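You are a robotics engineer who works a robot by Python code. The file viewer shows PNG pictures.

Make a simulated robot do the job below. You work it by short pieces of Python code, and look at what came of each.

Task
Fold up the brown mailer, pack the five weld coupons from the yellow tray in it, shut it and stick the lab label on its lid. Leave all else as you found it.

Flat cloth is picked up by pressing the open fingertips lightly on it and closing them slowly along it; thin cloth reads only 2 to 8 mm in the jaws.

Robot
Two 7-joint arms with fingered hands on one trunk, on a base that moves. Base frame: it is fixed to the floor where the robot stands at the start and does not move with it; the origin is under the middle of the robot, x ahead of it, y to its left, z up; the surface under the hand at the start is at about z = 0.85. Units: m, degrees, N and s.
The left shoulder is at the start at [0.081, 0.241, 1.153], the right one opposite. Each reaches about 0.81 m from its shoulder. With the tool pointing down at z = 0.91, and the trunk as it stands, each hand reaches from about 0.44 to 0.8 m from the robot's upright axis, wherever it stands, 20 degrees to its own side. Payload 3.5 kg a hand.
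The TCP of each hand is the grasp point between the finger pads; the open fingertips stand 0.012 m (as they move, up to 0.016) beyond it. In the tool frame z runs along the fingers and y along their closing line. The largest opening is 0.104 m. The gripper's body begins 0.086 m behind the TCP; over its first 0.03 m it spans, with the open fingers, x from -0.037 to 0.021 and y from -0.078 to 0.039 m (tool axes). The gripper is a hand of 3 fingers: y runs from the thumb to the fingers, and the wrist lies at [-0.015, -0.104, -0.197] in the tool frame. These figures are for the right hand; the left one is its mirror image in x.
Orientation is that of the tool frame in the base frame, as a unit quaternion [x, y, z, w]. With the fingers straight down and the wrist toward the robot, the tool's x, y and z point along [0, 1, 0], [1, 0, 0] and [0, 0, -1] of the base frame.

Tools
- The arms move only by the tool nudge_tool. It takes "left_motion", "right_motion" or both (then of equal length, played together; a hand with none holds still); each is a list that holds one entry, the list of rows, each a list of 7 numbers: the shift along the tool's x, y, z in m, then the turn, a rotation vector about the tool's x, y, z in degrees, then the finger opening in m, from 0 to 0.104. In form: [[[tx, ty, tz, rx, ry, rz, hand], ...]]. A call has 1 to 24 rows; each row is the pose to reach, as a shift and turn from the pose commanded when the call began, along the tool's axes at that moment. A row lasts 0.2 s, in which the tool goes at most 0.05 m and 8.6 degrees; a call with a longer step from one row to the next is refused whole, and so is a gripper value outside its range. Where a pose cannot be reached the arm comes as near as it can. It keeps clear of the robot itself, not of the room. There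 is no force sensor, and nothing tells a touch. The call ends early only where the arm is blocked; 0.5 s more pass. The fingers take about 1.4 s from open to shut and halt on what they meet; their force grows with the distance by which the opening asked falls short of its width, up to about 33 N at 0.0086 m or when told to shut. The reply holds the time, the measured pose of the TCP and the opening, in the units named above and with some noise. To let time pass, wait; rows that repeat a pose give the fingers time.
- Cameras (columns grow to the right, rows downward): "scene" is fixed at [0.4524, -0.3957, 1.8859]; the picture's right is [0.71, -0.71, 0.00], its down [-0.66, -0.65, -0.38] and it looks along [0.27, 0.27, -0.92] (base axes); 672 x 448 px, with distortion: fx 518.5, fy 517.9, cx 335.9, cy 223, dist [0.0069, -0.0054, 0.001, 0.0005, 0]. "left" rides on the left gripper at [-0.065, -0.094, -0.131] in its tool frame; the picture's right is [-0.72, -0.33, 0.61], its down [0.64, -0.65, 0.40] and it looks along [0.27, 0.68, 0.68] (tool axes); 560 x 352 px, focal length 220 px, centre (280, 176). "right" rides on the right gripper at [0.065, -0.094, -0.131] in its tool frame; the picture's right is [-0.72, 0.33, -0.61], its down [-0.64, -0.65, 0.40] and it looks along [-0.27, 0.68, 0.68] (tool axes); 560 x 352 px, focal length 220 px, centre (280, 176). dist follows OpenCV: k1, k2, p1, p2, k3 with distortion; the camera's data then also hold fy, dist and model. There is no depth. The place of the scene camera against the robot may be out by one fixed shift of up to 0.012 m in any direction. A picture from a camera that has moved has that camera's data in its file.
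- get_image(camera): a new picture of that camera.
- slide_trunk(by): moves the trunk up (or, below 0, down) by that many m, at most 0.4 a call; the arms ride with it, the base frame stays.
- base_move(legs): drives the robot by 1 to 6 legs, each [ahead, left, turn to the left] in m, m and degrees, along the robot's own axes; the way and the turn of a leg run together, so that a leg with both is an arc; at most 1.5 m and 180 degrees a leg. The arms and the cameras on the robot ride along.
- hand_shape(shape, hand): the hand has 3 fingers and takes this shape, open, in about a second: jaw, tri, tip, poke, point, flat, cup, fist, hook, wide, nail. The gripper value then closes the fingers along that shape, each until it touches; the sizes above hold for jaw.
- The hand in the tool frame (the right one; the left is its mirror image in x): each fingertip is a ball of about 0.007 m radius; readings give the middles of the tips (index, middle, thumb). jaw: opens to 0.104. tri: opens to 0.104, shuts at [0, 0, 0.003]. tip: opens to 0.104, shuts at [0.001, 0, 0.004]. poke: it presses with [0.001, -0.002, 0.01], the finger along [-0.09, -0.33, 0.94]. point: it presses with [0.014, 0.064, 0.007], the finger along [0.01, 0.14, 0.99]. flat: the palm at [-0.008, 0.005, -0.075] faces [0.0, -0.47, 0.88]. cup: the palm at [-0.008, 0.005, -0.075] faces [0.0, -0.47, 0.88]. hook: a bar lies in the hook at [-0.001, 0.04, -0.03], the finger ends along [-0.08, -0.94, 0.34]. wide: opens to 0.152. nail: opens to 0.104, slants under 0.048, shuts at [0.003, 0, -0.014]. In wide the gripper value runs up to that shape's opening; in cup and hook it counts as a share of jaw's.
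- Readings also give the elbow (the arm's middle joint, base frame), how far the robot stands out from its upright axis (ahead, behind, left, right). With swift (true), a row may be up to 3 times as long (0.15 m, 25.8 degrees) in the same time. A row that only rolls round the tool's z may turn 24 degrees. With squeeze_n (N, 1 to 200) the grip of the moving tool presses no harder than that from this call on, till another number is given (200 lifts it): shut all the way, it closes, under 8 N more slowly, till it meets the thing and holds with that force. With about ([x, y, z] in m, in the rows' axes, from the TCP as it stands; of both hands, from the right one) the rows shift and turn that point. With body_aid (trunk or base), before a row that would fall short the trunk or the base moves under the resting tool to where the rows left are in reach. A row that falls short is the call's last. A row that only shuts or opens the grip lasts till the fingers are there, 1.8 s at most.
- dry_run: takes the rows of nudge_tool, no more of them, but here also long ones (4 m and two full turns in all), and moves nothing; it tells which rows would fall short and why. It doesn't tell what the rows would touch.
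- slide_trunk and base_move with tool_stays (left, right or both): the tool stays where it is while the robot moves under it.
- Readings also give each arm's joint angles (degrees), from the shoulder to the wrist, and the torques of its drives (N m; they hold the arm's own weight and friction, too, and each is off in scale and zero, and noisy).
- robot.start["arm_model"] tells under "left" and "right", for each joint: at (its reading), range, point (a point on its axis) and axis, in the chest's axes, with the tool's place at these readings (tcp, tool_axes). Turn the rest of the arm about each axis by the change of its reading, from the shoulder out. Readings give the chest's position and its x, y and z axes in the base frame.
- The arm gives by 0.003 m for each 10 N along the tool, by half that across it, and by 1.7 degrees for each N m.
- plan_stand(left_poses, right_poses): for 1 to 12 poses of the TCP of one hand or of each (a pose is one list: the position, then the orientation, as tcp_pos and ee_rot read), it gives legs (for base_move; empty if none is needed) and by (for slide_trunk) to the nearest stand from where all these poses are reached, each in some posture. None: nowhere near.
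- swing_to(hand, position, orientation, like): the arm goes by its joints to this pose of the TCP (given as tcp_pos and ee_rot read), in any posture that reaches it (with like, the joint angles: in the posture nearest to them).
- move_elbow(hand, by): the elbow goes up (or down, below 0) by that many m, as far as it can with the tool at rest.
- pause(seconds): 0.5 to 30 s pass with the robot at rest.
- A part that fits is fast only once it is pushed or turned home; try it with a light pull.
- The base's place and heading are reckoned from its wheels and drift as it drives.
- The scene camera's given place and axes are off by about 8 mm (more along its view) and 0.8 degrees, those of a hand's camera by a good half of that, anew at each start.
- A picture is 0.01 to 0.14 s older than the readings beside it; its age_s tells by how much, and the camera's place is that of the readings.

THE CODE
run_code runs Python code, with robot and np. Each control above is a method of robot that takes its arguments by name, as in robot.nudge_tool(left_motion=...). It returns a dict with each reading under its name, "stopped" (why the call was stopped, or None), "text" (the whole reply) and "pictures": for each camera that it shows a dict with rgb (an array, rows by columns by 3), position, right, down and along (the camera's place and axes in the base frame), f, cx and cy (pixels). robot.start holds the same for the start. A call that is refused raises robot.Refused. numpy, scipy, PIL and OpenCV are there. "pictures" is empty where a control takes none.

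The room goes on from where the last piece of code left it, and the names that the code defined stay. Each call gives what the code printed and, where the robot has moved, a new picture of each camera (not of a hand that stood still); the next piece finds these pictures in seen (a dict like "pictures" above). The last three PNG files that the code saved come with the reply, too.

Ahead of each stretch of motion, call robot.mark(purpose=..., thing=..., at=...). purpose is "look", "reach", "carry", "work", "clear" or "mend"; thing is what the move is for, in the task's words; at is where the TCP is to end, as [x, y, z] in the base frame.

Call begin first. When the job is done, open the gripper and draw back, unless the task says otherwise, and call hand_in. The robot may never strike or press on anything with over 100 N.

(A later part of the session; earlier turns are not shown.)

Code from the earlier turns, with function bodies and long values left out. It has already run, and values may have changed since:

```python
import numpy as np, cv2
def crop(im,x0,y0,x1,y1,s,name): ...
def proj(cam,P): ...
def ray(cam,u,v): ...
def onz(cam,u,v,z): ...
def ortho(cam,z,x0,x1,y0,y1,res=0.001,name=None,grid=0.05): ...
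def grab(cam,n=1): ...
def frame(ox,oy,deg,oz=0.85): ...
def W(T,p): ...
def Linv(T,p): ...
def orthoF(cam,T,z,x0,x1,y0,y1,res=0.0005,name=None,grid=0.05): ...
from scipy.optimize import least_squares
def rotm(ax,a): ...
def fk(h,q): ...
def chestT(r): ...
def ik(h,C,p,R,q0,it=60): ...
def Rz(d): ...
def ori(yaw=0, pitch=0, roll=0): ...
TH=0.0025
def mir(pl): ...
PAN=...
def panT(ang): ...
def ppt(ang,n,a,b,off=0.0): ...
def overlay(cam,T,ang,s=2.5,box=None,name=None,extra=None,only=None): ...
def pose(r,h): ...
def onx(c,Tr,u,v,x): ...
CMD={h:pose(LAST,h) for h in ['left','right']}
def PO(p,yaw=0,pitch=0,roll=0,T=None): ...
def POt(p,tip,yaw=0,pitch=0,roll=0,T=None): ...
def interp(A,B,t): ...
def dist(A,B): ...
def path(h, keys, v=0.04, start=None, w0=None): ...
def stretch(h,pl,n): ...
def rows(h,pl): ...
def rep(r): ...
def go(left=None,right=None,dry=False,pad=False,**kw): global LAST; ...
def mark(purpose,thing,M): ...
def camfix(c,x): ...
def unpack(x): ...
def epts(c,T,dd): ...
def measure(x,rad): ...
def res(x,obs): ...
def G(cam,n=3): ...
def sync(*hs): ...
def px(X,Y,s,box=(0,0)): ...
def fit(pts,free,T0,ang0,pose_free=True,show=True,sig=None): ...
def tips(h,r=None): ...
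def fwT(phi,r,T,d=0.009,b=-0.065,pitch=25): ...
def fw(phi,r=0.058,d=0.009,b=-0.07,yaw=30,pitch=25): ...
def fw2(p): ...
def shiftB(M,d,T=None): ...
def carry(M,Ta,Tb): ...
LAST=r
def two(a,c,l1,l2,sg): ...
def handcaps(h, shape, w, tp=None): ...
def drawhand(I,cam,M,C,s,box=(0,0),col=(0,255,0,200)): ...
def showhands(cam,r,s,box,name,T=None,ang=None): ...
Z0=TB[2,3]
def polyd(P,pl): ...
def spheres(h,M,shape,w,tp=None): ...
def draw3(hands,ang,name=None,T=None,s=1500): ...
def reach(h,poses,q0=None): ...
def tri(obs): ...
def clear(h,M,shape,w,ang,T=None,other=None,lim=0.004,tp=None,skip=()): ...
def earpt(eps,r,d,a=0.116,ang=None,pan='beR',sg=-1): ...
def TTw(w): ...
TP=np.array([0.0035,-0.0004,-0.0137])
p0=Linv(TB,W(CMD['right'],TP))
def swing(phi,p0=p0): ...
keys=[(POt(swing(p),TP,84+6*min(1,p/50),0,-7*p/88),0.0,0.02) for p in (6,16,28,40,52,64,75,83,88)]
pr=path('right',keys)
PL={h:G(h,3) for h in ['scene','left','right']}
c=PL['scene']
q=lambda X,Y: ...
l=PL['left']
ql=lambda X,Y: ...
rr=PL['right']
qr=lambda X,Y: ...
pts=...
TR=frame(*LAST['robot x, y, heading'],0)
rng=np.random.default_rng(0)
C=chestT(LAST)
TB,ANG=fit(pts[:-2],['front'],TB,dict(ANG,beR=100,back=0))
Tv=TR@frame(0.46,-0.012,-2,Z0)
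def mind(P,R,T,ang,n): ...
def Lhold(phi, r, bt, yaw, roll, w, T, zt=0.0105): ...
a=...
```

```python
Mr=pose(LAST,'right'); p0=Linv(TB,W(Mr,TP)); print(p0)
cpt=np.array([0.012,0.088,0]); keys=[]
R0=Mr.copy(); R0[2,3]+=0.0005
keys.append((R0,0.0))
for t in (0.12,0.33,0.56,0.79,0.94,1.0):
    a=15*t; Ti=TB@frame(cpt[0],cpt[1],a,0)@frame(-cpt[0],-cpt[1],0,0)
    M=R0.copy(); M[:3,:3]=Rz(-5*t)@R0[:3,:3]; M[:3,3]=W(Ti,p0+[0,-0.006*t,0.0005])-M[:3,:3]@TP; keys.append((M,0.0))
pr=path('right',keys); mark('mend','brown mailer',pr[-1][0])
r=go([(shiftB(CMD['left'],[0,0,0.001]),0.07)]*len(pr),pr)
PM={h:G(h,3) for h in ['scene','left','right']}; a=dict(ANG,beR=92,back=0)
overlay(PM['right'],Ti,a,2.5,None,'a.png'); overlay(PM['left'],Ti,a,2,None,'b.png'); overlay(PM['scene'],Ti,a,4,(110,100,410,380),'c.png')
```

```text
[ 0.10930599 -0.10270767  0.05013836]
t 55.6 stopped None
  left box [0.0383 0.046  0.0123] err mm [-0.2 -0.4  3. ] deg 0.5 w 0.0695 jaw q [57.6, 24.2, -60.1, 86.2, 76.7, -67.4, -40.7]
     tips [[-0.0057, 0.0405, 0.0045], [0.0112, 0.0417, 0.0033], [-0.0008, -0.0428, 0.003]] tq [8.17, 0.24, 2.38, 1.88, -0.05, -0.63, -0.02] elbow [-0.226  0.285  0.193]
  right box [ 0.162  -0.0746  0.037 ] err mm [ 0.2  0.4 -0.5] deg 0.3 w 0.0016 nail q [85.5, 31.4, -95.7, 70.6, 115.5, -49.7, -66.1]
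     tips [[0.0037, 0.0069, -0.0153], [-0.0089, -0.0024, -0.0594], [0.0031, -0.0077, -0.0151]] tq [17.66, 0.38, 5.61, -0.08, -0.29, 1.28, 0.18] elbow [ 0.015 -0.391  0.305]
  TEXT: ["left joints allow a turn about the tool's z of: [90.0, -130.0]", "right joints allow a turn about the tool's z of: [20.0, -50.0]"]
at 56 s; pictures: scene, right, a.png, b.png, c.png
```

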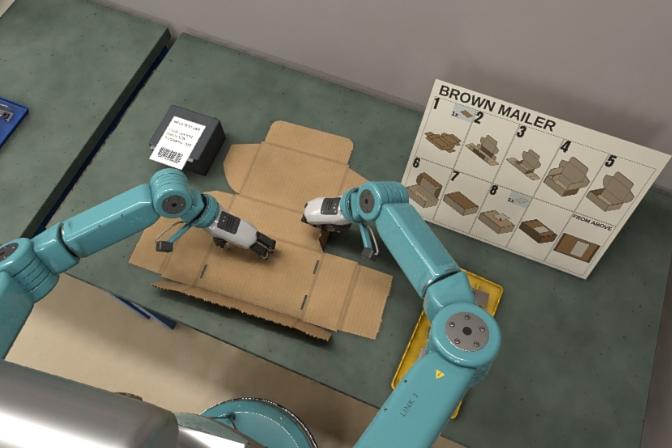

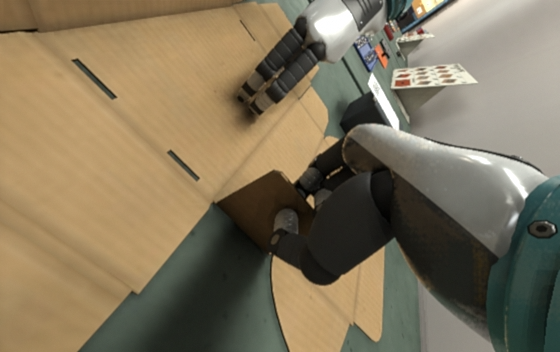

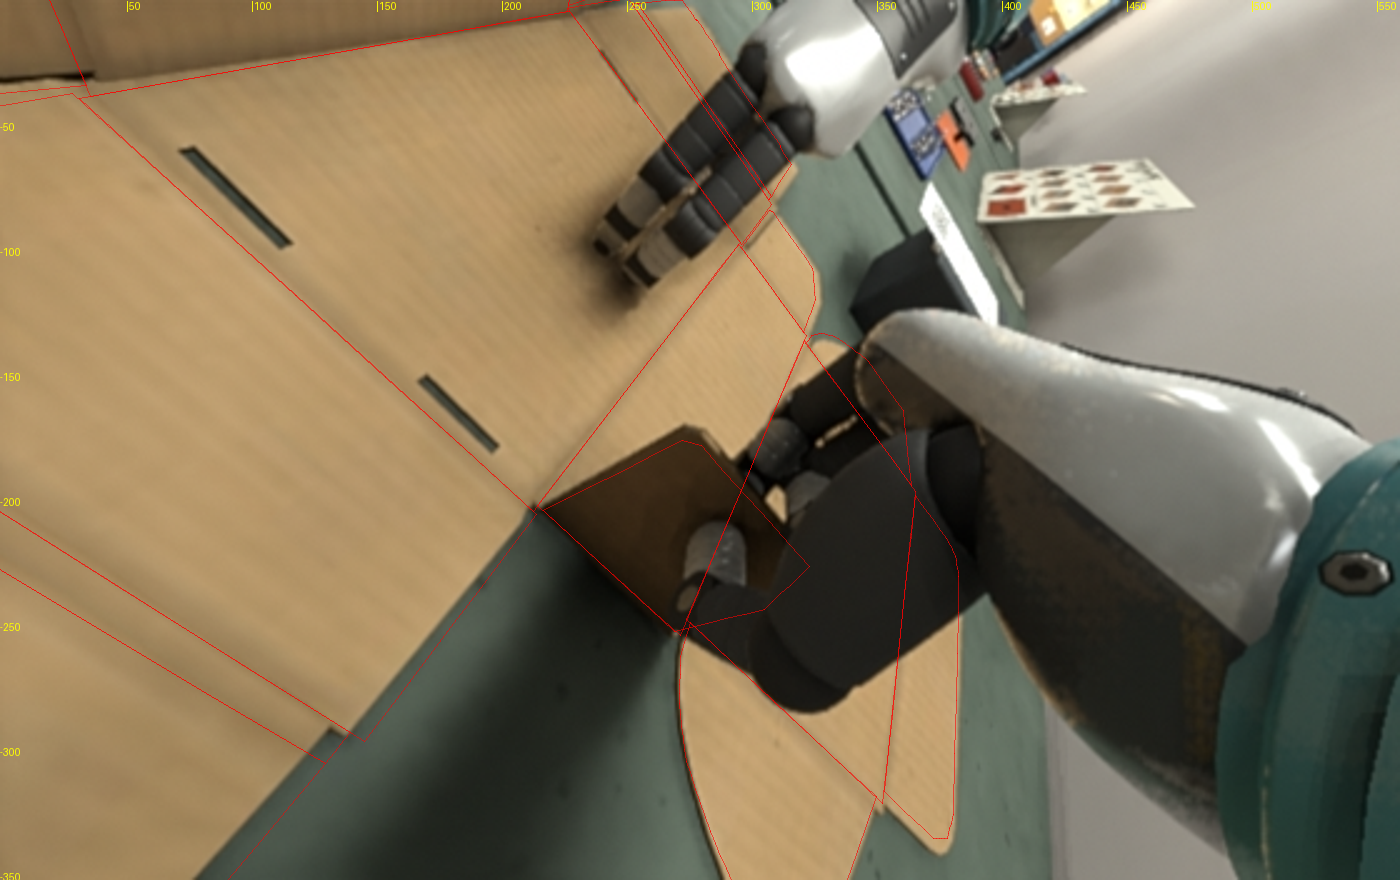

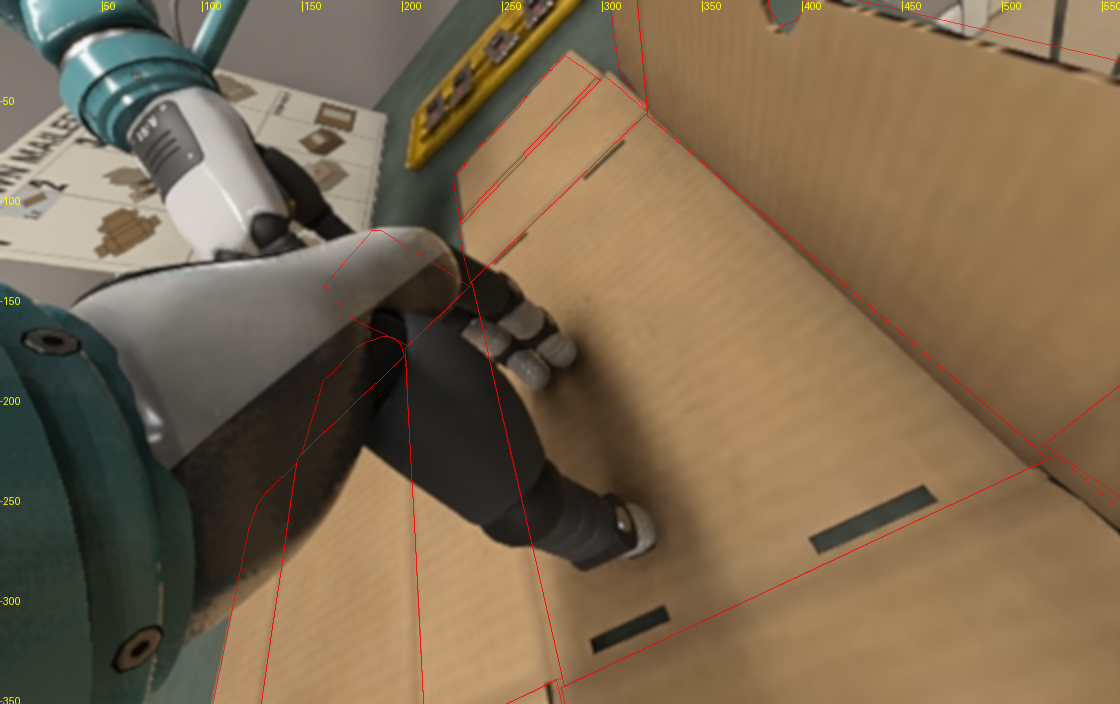

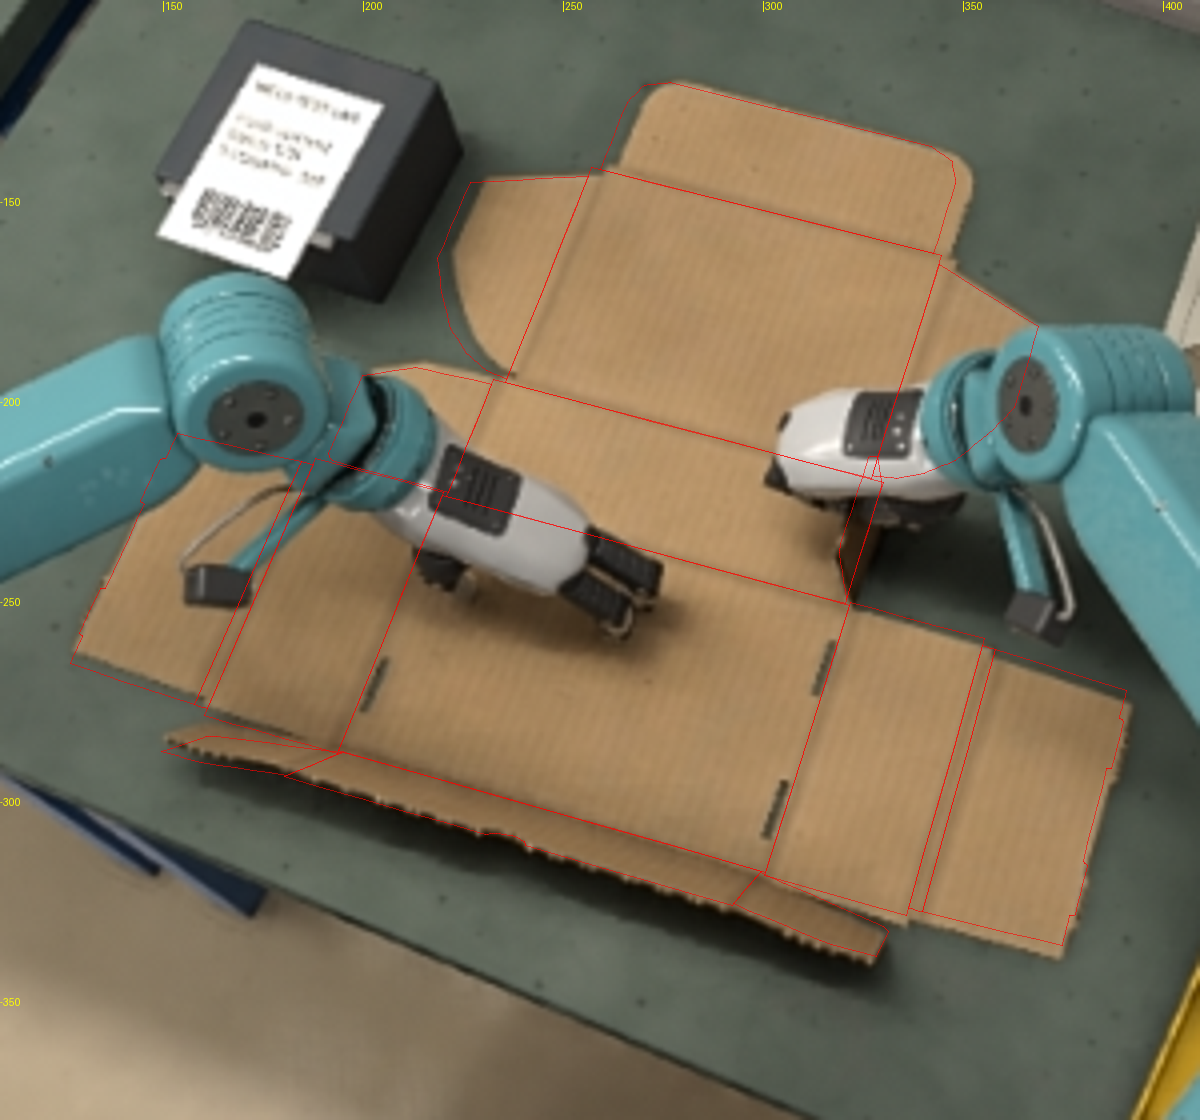

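```python
c=PM['scene']; l=PM['left']; rr=PM['right']
pts=[(c,'inR',0.0685,-0.266,q(1132,705)),(c,'inR',-0.0685,-0.266,q(1060,958)),(c,'inL',-0.0685,0.266,q(73,652)),(c,'duL',0.262,0.169,q(485,181)),
 (c,'base',0.039,-0.1095,q(825,668)),(c,'base',-0.039,-0.1095,q(775,809)),(c,'base',-0.039,0.1095,q(374,685)),
 (l,'base',0.039,0.1095,ql(630,630)),(l,'base',-0.039,0.1095,ql(871,520)),(l,'base',-0.039,-0.1095,ql(604,160)),(rr,'base',0.039,-0.1095,qr(457,413)),(rr,'base',-0.039,-0.1095,qr(237,198)),
 (c,'feL',-0.129,0.1825,q(165,739)),(c,'feR',-0.129,-0.1825,q(873,964)),(rr,'beR',0.080,-0.1825,qr(701,430))]
TB,ANG=fit(pts,['front','beR'],Ti,dict(ANG,beR=95,back=0))
print(np.round(np.linalg.inv(TR)@TB,3)); print(np.round(tips('left'),4),np.round(tips('right'),4))
def rigid(M,pt,ax,deg,T=None):
    T=TB if T is None else T; R=rotm(T[:3,:3]@np.array(ax,float),np.radians(deg)); p=W(T,pt); Q=np.eye(4); Q[:3,:3]=R; Q[:3,3]=p-R@p; return Q@M
R0=CMD['right'].copy(); print(np.round(TB[:3,:3].T@R0[:3,:3],2))
for phi in (20,40,48,55,62):
    M=rigid(R0,[0.074,0,0.00125],[0,-1,0],phi); print(phi,reach('right',[M]),np.round(Linv(TB,W(M,[[0.068,-0.105,-0.142],[-0.015,-0.104,-0.197]])),3).tolist(),clear('right',M,'nail',0.0025,dict(ANG,back=phi),other=('left',CMD['left'],'jaw',0.07),skip=('beR',),tp=LAST['right_fingertips'],lim=0.012))
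```

```text
shift [ 0.6 -0.1 -1.4] {'front': np.float64(64.5), 'beR': np.float64(97.4)} res [[-1.2, -0.7], [-1.1, -0.4], [0.1, -0.5], [-0.2, -0.6], [-0.7, -0.1], [-0.2, -0.4], [-0.0, -0.2], [1.0, -0.4], [0.0, 0.7], [0.4, 0.4], [-1.6, 3.8], [-3.3, 3.7], [-0.9, 0.1], [-1.1, -0.4], [-0.1, -0.0]]
[[ 0.998  0.062  0.     0.447]
 [-0.062  0.998  0.    -0.005]
 [ 0.     0.     1.     0.851]
 [ 0.     0.     0.     1.   ]]
[[0.0234 0.0005 0.0078]
 [0.0403 0.0011 0.0091]
 [0.0197 0.0839 0.0092]] [[ 0.111  -0.0983  0.0517]
 [ 0.1185 -0.1074  0.097 ]
 [ 0.1123 -0.1128  0.0516]]
[[-0.99 -0.04  0.12]
 [-0.04  1.    0.01]
 [-0.12  0.   -0.99]]
20 [47] [[-0.019, -0.214, 0.146], [0.03, -0.21, 0.233]] 
40 [31] [[-0.063, -0.214, 0.106], [-0.047, -0.21, 0.204]] 
48 [27] [[-0.076, -0.214, 0.086], [-0.074, -0.21, 0.185]] 
55 [25] [[-0.086, -0.214, 0.067], [-0.095, -0.21, 0.166]] 
62 [25] [[-0.092, -0.214, 0.047], [-0.114, -0.21, 0.144]] camera|feR:11
at 56 s; pictures: none, as the robot has not moved
```

```python
R0=shiftB(CMD['right'],[0,0,-0.0012])
pr=[(rigid(R0,[0.074,0,0.00125],[0,-1,0],p),0.0) for p in (0,4,11,19,27,35,43,50,55)]
mark('work','brown mailer back wall',pr[-1][0])
r=go(None,pr,squeeze_n=25); print(np.round(tips('right'),4))
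PN={h:G(h,3) for h in ['scene','left','right']}; a=dict(ANG,back=55,lid=-10)
overlay(PN['right'],TB,a,2.5,None,'a.png'); overlay(PN['left'],TB,a,2,None,'b.png'); overlay(PN['scene'],TB,a,4,(110,100,410,380),'c.png')
```

```text
t 57.8 stopped None
  left box [0.0236 0.0426 0.0133] err mm [-1.5  0.9  4. ] deg 0.2 w 0.0694 jaw q [57.5, 24.2, -60.1, 86.3, 77.1, -67.6, -41.0]
     tips [[-0.0057, 0.0405, 0.0045], [0.0112, 0.0417, 0.0033], [-0.0009, -0.0439, 0.0025]] tq [9.14, 0.76, 3.02, 0.78, -0.76, 0.24, -0.09] elbow [-0.183  0.334  0.193]
  right box [ 0.0728 -0.1067  0.0566] err mm [ 3.1 -1.6  0.4] deg 0.6 w 0.0 nail q [56.4, 50.5, -83.0, 118.2, -5.4, -33.2, -3.5]
     tips [[0.0039, 0.0062, -0.0142], [-0.0094, -0.0013, -0.0582], [0.0028, -0.0084, -0.015]] tq [9.52, 0.21, 4.56, 7.78, -0.34, 1.47, 0.37] elbow [-0.199 -0.463  0.225]
  TEXT: ["right joints allow a turn about the tool's z of: [110.0, -210.0]"]
[[ 0.0583 -0.1007  0.0596]
 [ 0.0259 -0.1077  0.0923]
 [ 0.0584 -0.1152  0.0614]]
at 58 s; pictures: scene, right, a.png, b.png, c.png
```

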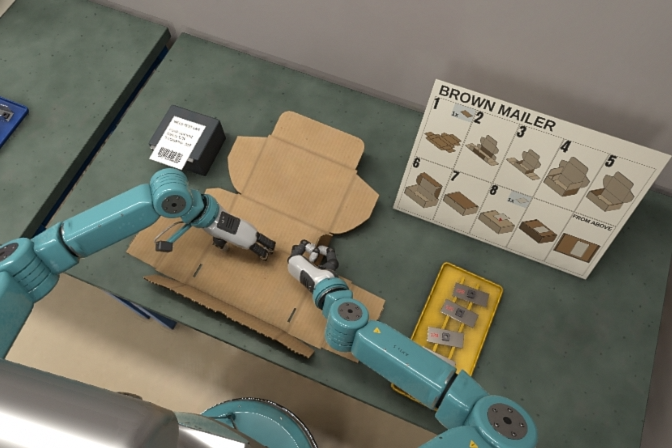

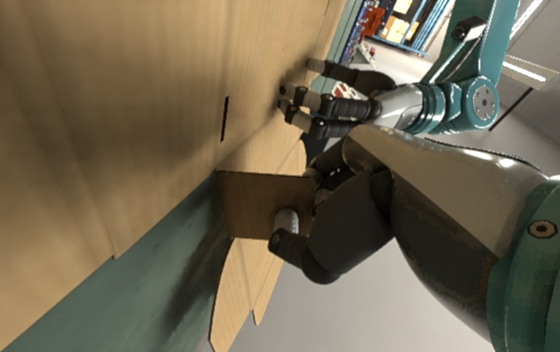

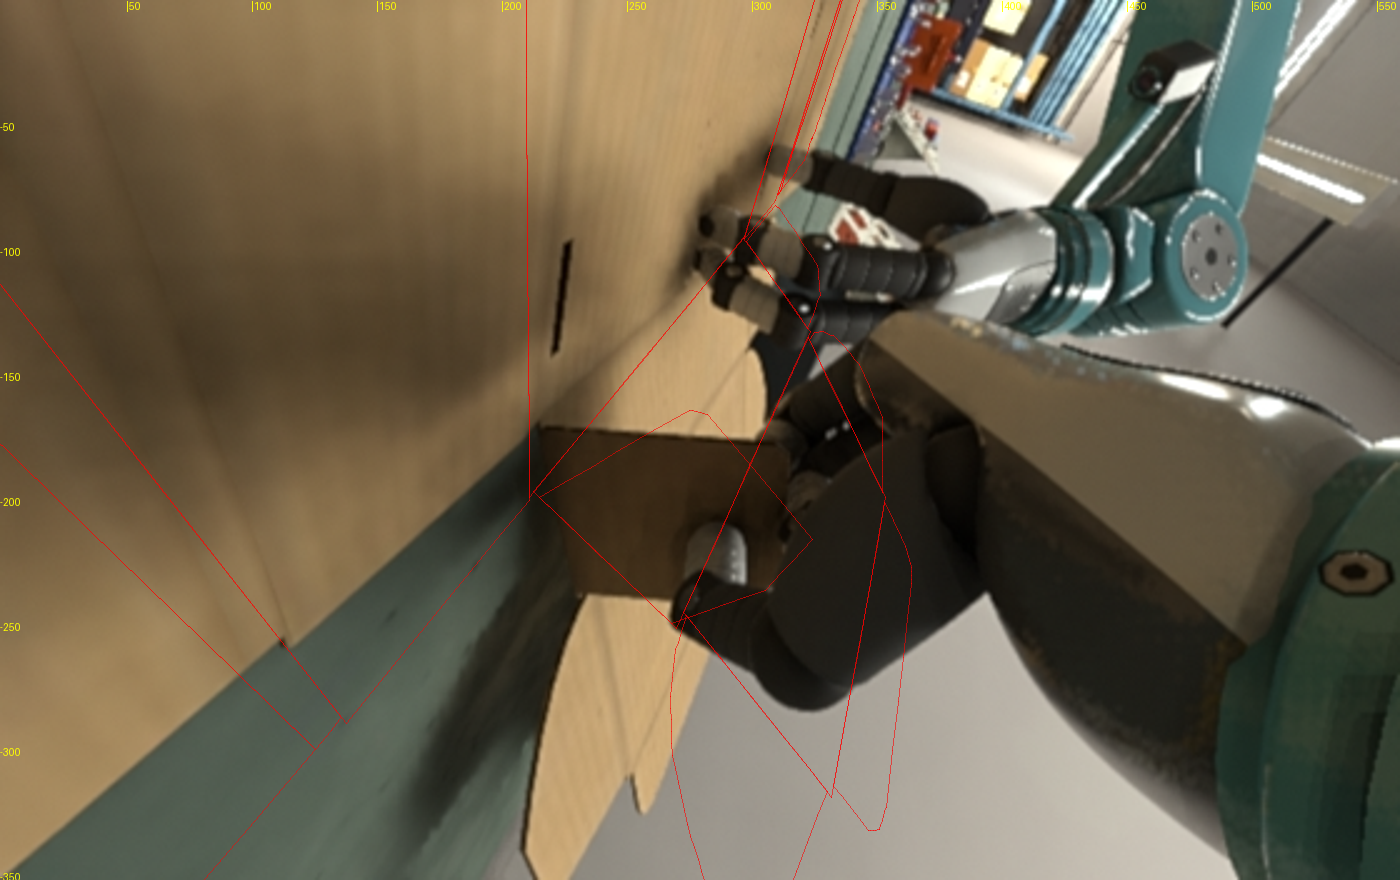

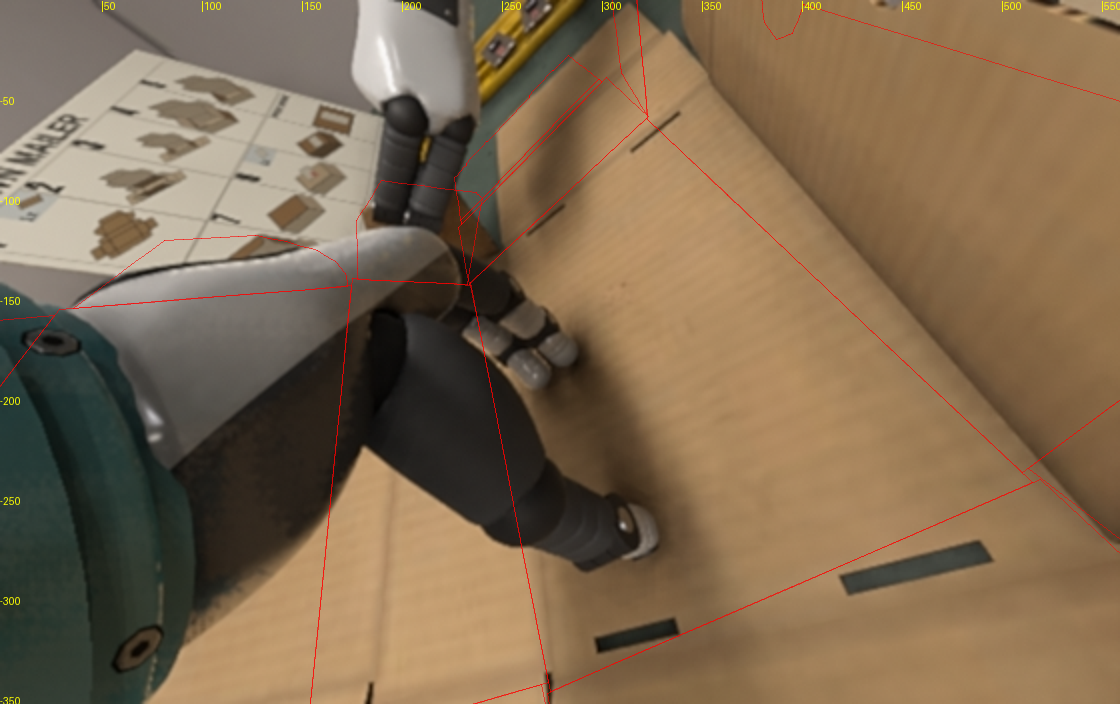

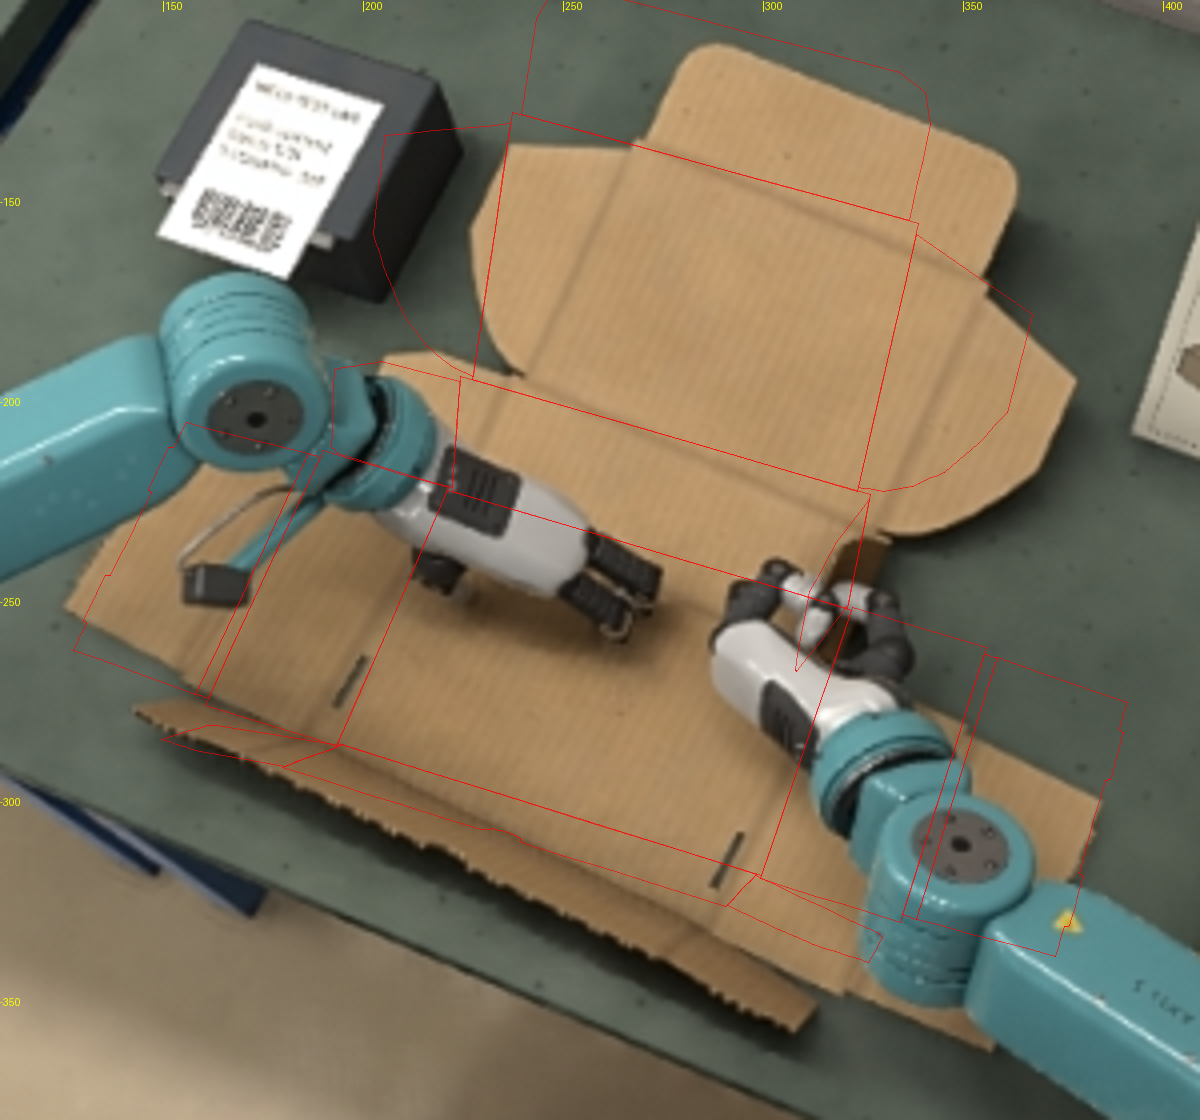

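```python
c=PN['scene']; l=PN['left']; rr=PN['right']
pts=[(c,'inL',-0.0685,0.266,q(64,606)),(c,'base',-0.039,-0.1095,q(727,860)),(c,'base',-0.039,0.1095,q(350,682)),(c,'inR',-0.0685,-0.266,q(992,1052)),(c,'inR',0.0685,-0.266,q(1101,799)),
 (l,'base',0.039,0.1095,ql(636,635)),(l,'base',-0.039,0.1095,ql(916,567)),(l,'base',-0.039,-0.1095,ql(655,132)),(l,'base',0.039,-0.1095,ql(546,220)),
 (c,'duL',0.262,0.169,q(512,144)),(c,'duR',0.262,-0.169,q(1078,381)),(c,'back',0.147,0.112,q(510,371)),(c,'beL',0.129,0.1825,q(385,356))]
Tn_,an=fit(pts,['back','lid'],TB@frame(-0.012,0.004,-9,0),dict(ANG,back=17,lid=-8))
D=np.linalg.inv(TB)@Tn_; cc=np.linalg.solve(np.eye(2)-D[:2,:2],D[:2,3]); print('turn centre',cc)
# undo: pinch back to where it was when the wall lay flat
Rb=POt(Linv(TB,W(R0,TP))+[0.002,0,0.0005],TP,90,0,-3)
mid=interp(CMD['right'],Rb,0.5); mid[2,3]+=0.002
pr=path('right',[(mid,0.0),(Rb,0.0)])
L1=shiftB(CMD['left'],[0,0,0.014]); L2=PO([0.002,0.016,0.022],-90,-3)
pl=[(shiftB(CMD['left'],[0,0,0.001]),0.07)]*(len(pr)+1)+path('left',[(L1,None,0.02),(L2,None,0.02)])
mark('mend','brown mailer',Rb)
r=go(pl,pr,pad=True)
PM={h:G(h,3) for h in ['scene','left','right']}; a=dict(ANG,beR=95,back=0)
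overlay(PM['right'],TB,a,2.5,None,'a.png'); overlay(PM['left'],TB,a,2,None,'b.png'); overlay(PM['scene'],TB,a,4,(110,100,410,380),'c.png')
```

```text
shift [-6.7  1.6  1.3] {'back': np.float64(21.2), 'lid': np.float64(-4.6)} res [[0.4, 1.4], [0.4, 0.2], [0.5, 0.5], [-0.6, -0.2], [-0.3, 0.5], [0.9, -0.1], [-2.5, 0.5], [0.2, 0.6], [0.3, 0.1], [-0.9, 0.6], [-0.5, 0.4], [0.2, 1.3], [-0.2, 0.2]]
turn centre [0.0401764  0.13938618]
t 60.8 stopped None
  left box [0.0019 0.0187 0.022 ] err mm [-0.1  2.7 -0. ] deg 0.4 w 0.0699 jaw q [59.5, 21.0, -63.1, 89.1, 74.9, -71.7, -38.1]
     tips [[-0.0061, 0.0418, 0.0043], [0.0109, 0.0424, 0.0043], [0.0, -0.0412, 0.0029]] tq [11.89, -0.96, 5.74, 2.84, 0.4, 0.42, -0.06] elbow [-0.167  0.316  0.197]
  right box [ 0.1186 -0.1047  0.0401] err mm [1.  0.8 3.6] deg 0.3 w 0.0006 nail q [87.8, 29.1, -99.7, 66.3, 121.7, -50.7, -66.1]
     tips [[0.0045, 0.0061, -0.0154], [-0.0094, -0.0013, -0.0582], [0.002, -0.0069, -0.0159]] tq [16.08, 0.89, 4.16, -0.85, -0.48, 0.47, 0.18] elbow [-0.095 -0.365  0.316]
  TEXT: ["left joints allow a turn about the tool's z of: [130.0, -120.0]", "right joints allow a turn about the tool's z of: [20.0, -40.0]"]
at 61 s; pictures: scene, right, left, a.png, b.png, c.png
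```

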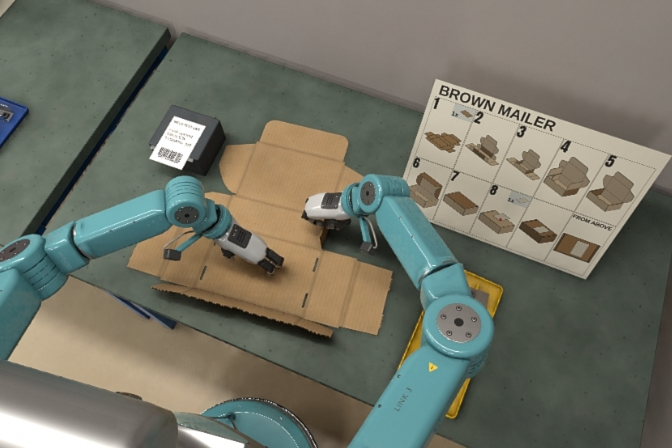

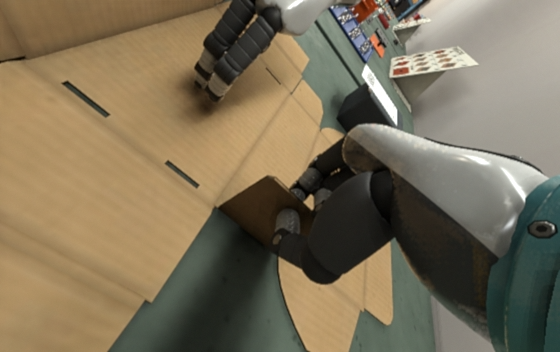

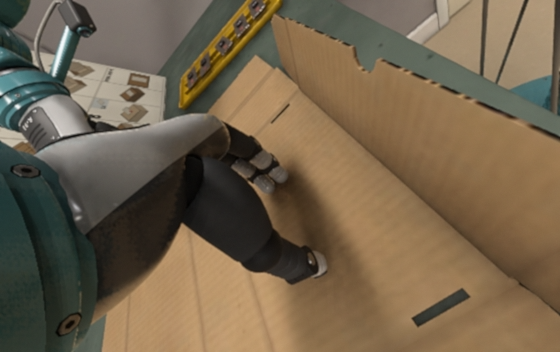

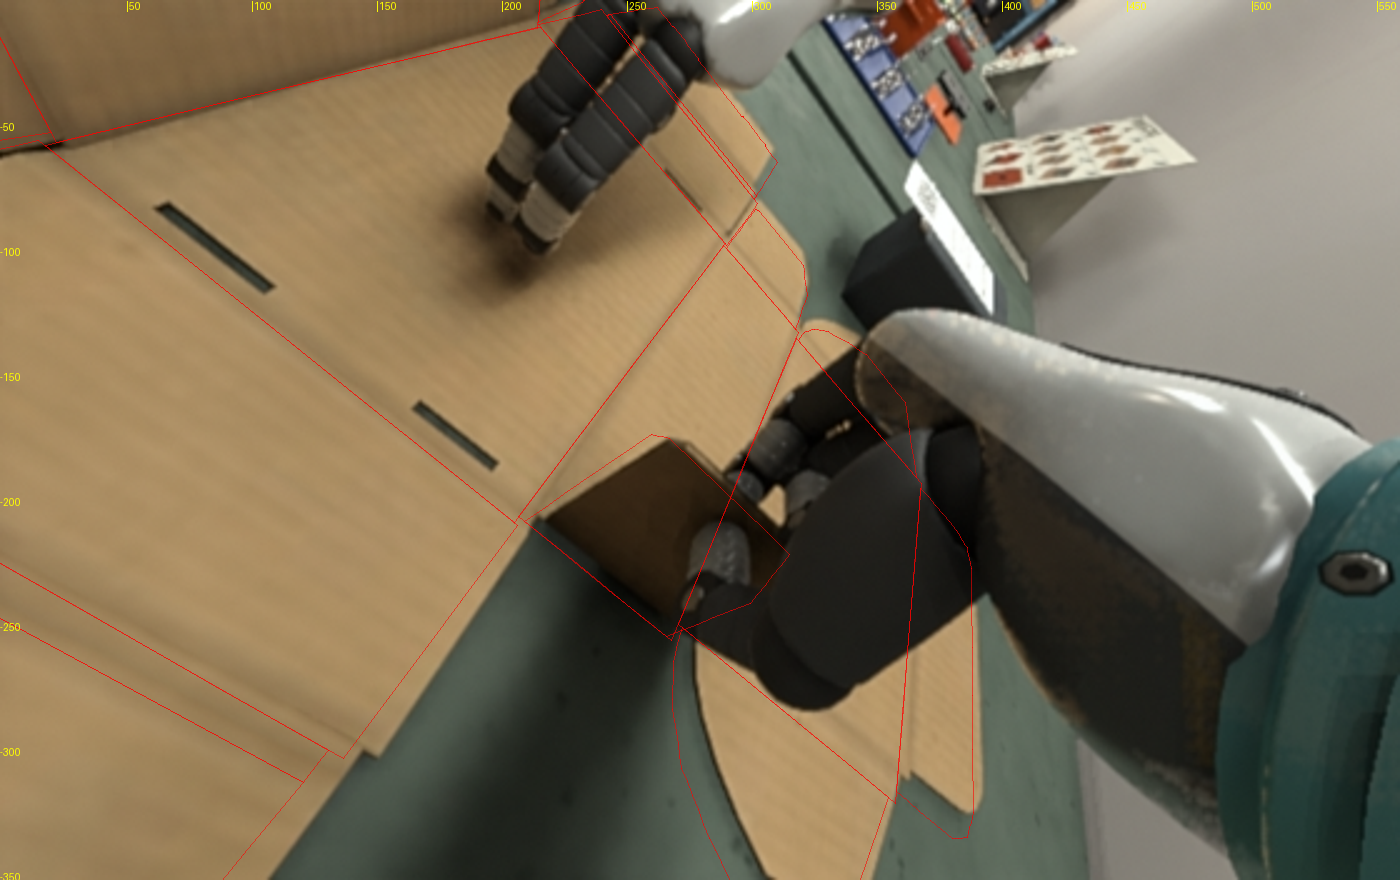

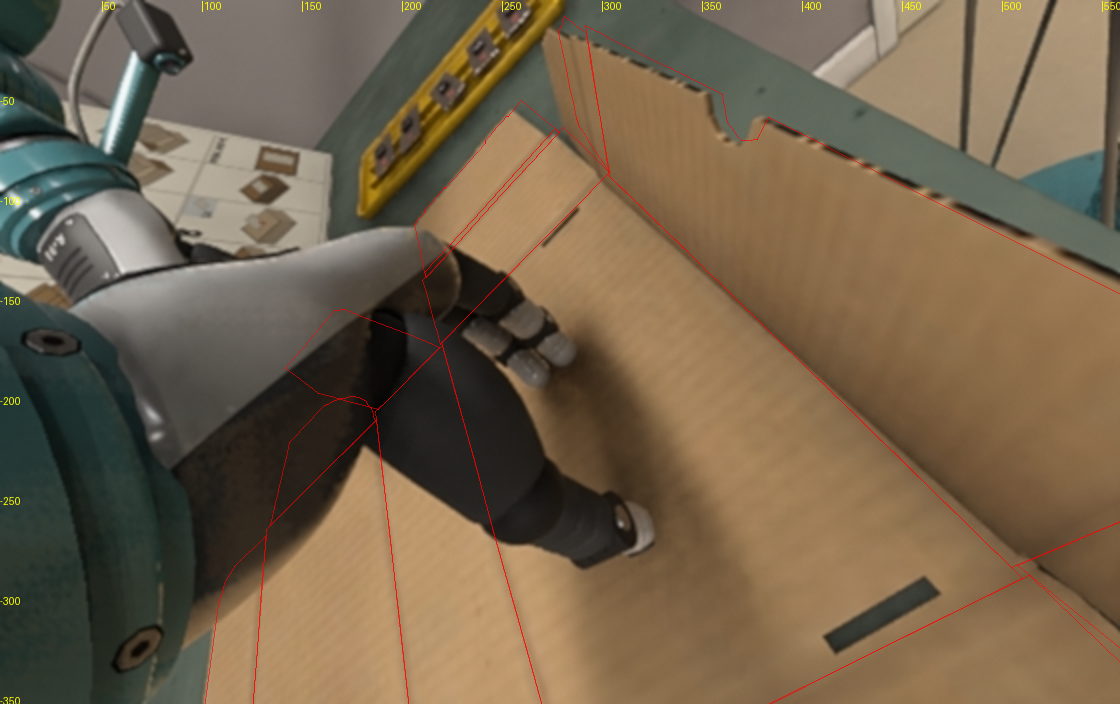

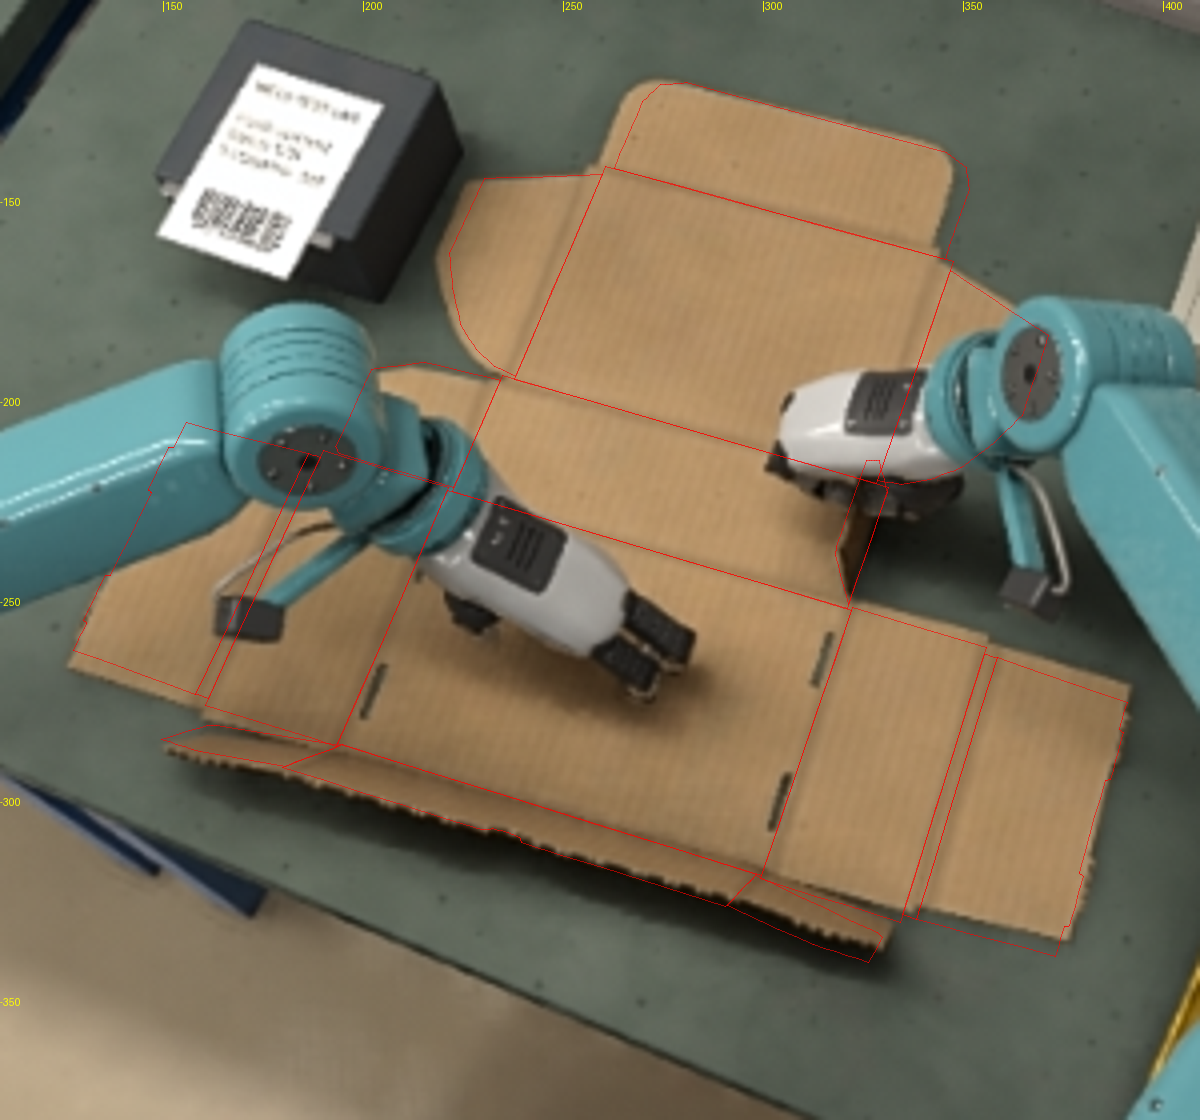

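```python
c=PM['scene']; l=PM['left']; rr=PM['right']
pts=[(c,'inR',0.0685,-0.266,q(1132,686)),(c,'inR',-0.0685,-0.266,q(1068,940)),(c,'inL',-0.0685,0.266,q(68,665)),(c,'duL',0.262,0.169,q(469,183)),
 (c,'base',0.039,-0.1095,q(822,659)),(c,'base',-0.039,-0.1095,q(780,801)),(c,'base',-0.039,0.1095,q(374,691)),
 (l,'base',-0.039,0.1095,ql(882,615)),(l,'base',-0.039,-0.1095,ql(560,227)),(rr,'base',0.039,-0.1095,qr(456,435)),(rr,'base',-0.039,-0.1095,qr(215,247)),
 (l,'front',-0.147,0.01,ql(762,122)),(l,'front',-0.147,-0.01,ql(708,93)),(rr,'beR',0.080,-0.1825,qr(680,442))]
TB,ANG=fit(pts,['front','beR'],TB,dict(ANG,beR=95,back=0))
p0=tips('right')[[0,2]].mean(0)+[0,0,-0.003]; print(p0,tips('right'))
TP=Linv(pose(LAST,'right'),W(TB,p0)); print(TP)
def swing(phi):
    H=np.array([0.074,0,0.00125]); return H+rotm([0,-1,0],np.radians(phi))@(p0-H)
def swM(p): return POt(swing(p),TP,89,0,-3-17*p/88)
HOLD=PO([0.001,0.016,0.005],-90,-3)
pl=path('left',[(PO([0.001,0.016,0.016],-90,-3),None,0.01),(HOLD,None,0.006)])
mark('reach','brown mailer',HOLD)
r=go(pl,[(swM(0),0.0)]*len(pl)); print(np.round(tips('left'),4))
pr=[(swM(p),0.0) for p in (5,13,22,31,39,45)]
mark('work','brown mailer back wall',pr[-1][0])
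r=go(None,pr)
PN={h:G(h,3) for h in ['scene','left','right']}; a=dict(ANG,back=45,lid=-6)
overlay(PN['right'],TB,a,2,None,'a.png'); overlay(PN['scene'],TB,a,4,(110,90,410,380),'c.png')
```

```text
shift [-0.1  1.   1.9] {'front': np.float64(65.9), 'beR': np.float64(93.4)} res [[-1.8, -0.3], [-1.3, 0.0], [0.1, 0.3], [-1.1, -0.1], [-0.5, 0.3], [-0.8, 0.0], [-0.6, -0.0], [0.1, 1.1], [1.3, 0.1], [-2.3, 3.3], [-1.4, 4.5], [-2.3, -2.9], [1.9, 1.3], [0.6, 0.2]]
[ 0.11105943 -0.10990923  0.0525244 ] [[ 0.11001954 -0.10337446  0.0552237 ]
 [ 0.12134358 -0.11122891  0.09869649]
 [ 0.11209932 -0.116444    0.0558251 ]]
[ 0.00341303 -0.00040778 -0.01265444]
t 61.9 stopped None
  left box [0.0014 0.0157 0.0139] err mm [ 0.4 -0.3  8.9] deg 1.8 w 0.0683 jaw q [57.6, 21.8, -62.5, 89.4, 74.5, -69.1, -38.1]
     tips [[-0.0063, 0.04, 0.0038], [0.0112, 0.0399, 0.0035], [-0.0002, -0.0429, 0.0031]] tq [4.4, 1.56, -0.1, -1.07, -1.62, -0.74, -0.13] elbow [-0.164  0.327  0.186]
  right box [ 0.117  -0.109   0.0401] err mm [1.9 0.6 0. ] deg 0.4 w 0.0 nail q [87.4, 28.7, -99.1, 65.1, 122.1, -51.8, -67.1]
     tips [[0.0045, 0.0061, -0.0154], [-0.0094, -0.0013, -0.0582], [0.002, -0.0069, -0.0159]] tq [16.77, 0.55, 4.07, 1.69, 0.08, -0.61, 0.46] elbow [-0.105 -0.359  0.312]
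  TEXT: ["left joints allow a turn about the tool's z of: [100.0, -130.0]", "right joints allow a turn about the tool's z of: [30.0, -40.0]"]
[[-0.005  -0.0242  0.0091]
 [ 0.0125 -0.0241  0.0096]
 [ 0.0012  0.0586  0.0117]]
t 63.6 stopped None
  left box [0.0006 0.0152 0.0131] err mm [-0.4 -0.8  8.1] deg 1.9 w 0.0711 jaw q [57.5, 22.0, -62.4, 89.9, 74.5, -69.1, -38.1]
     tips [[-0.0063, 0.0441, 0.0037], [0.0102, 0.0417, 0.0029], [-0.0002, -0.0429, 0.0031]] tq [5.31, 1.36, 0.01, -1.35, -1.99, -0.43, -0.11] elbow [-0.163  0.33   0.189]
  right box [ 0.0767 -0.1105  0.0544] err mm [ 6.8 -0.9  2.4] deg 0.5 w 0.0 nail q [94.2, 39.4, -107.6, 91.3, 107.9, -35.5, -51.8]
     tips [[0.004, 0.0052, -0.0133], [-0.0091, -0.0015, -0.0587], [-0.0001, -0.0069, -0.0144]] tq [10.33, -1.0, 3.16, 6.07, 1.15, -1.66, 0.84] elbow [-0.128 -0.411  0.341]
  TEXT: ["right joints allow a turn about the tool's z of: [10.0, -140.0]"]
at 64 s; pictures: scene, right, left, a.png, c.png
```

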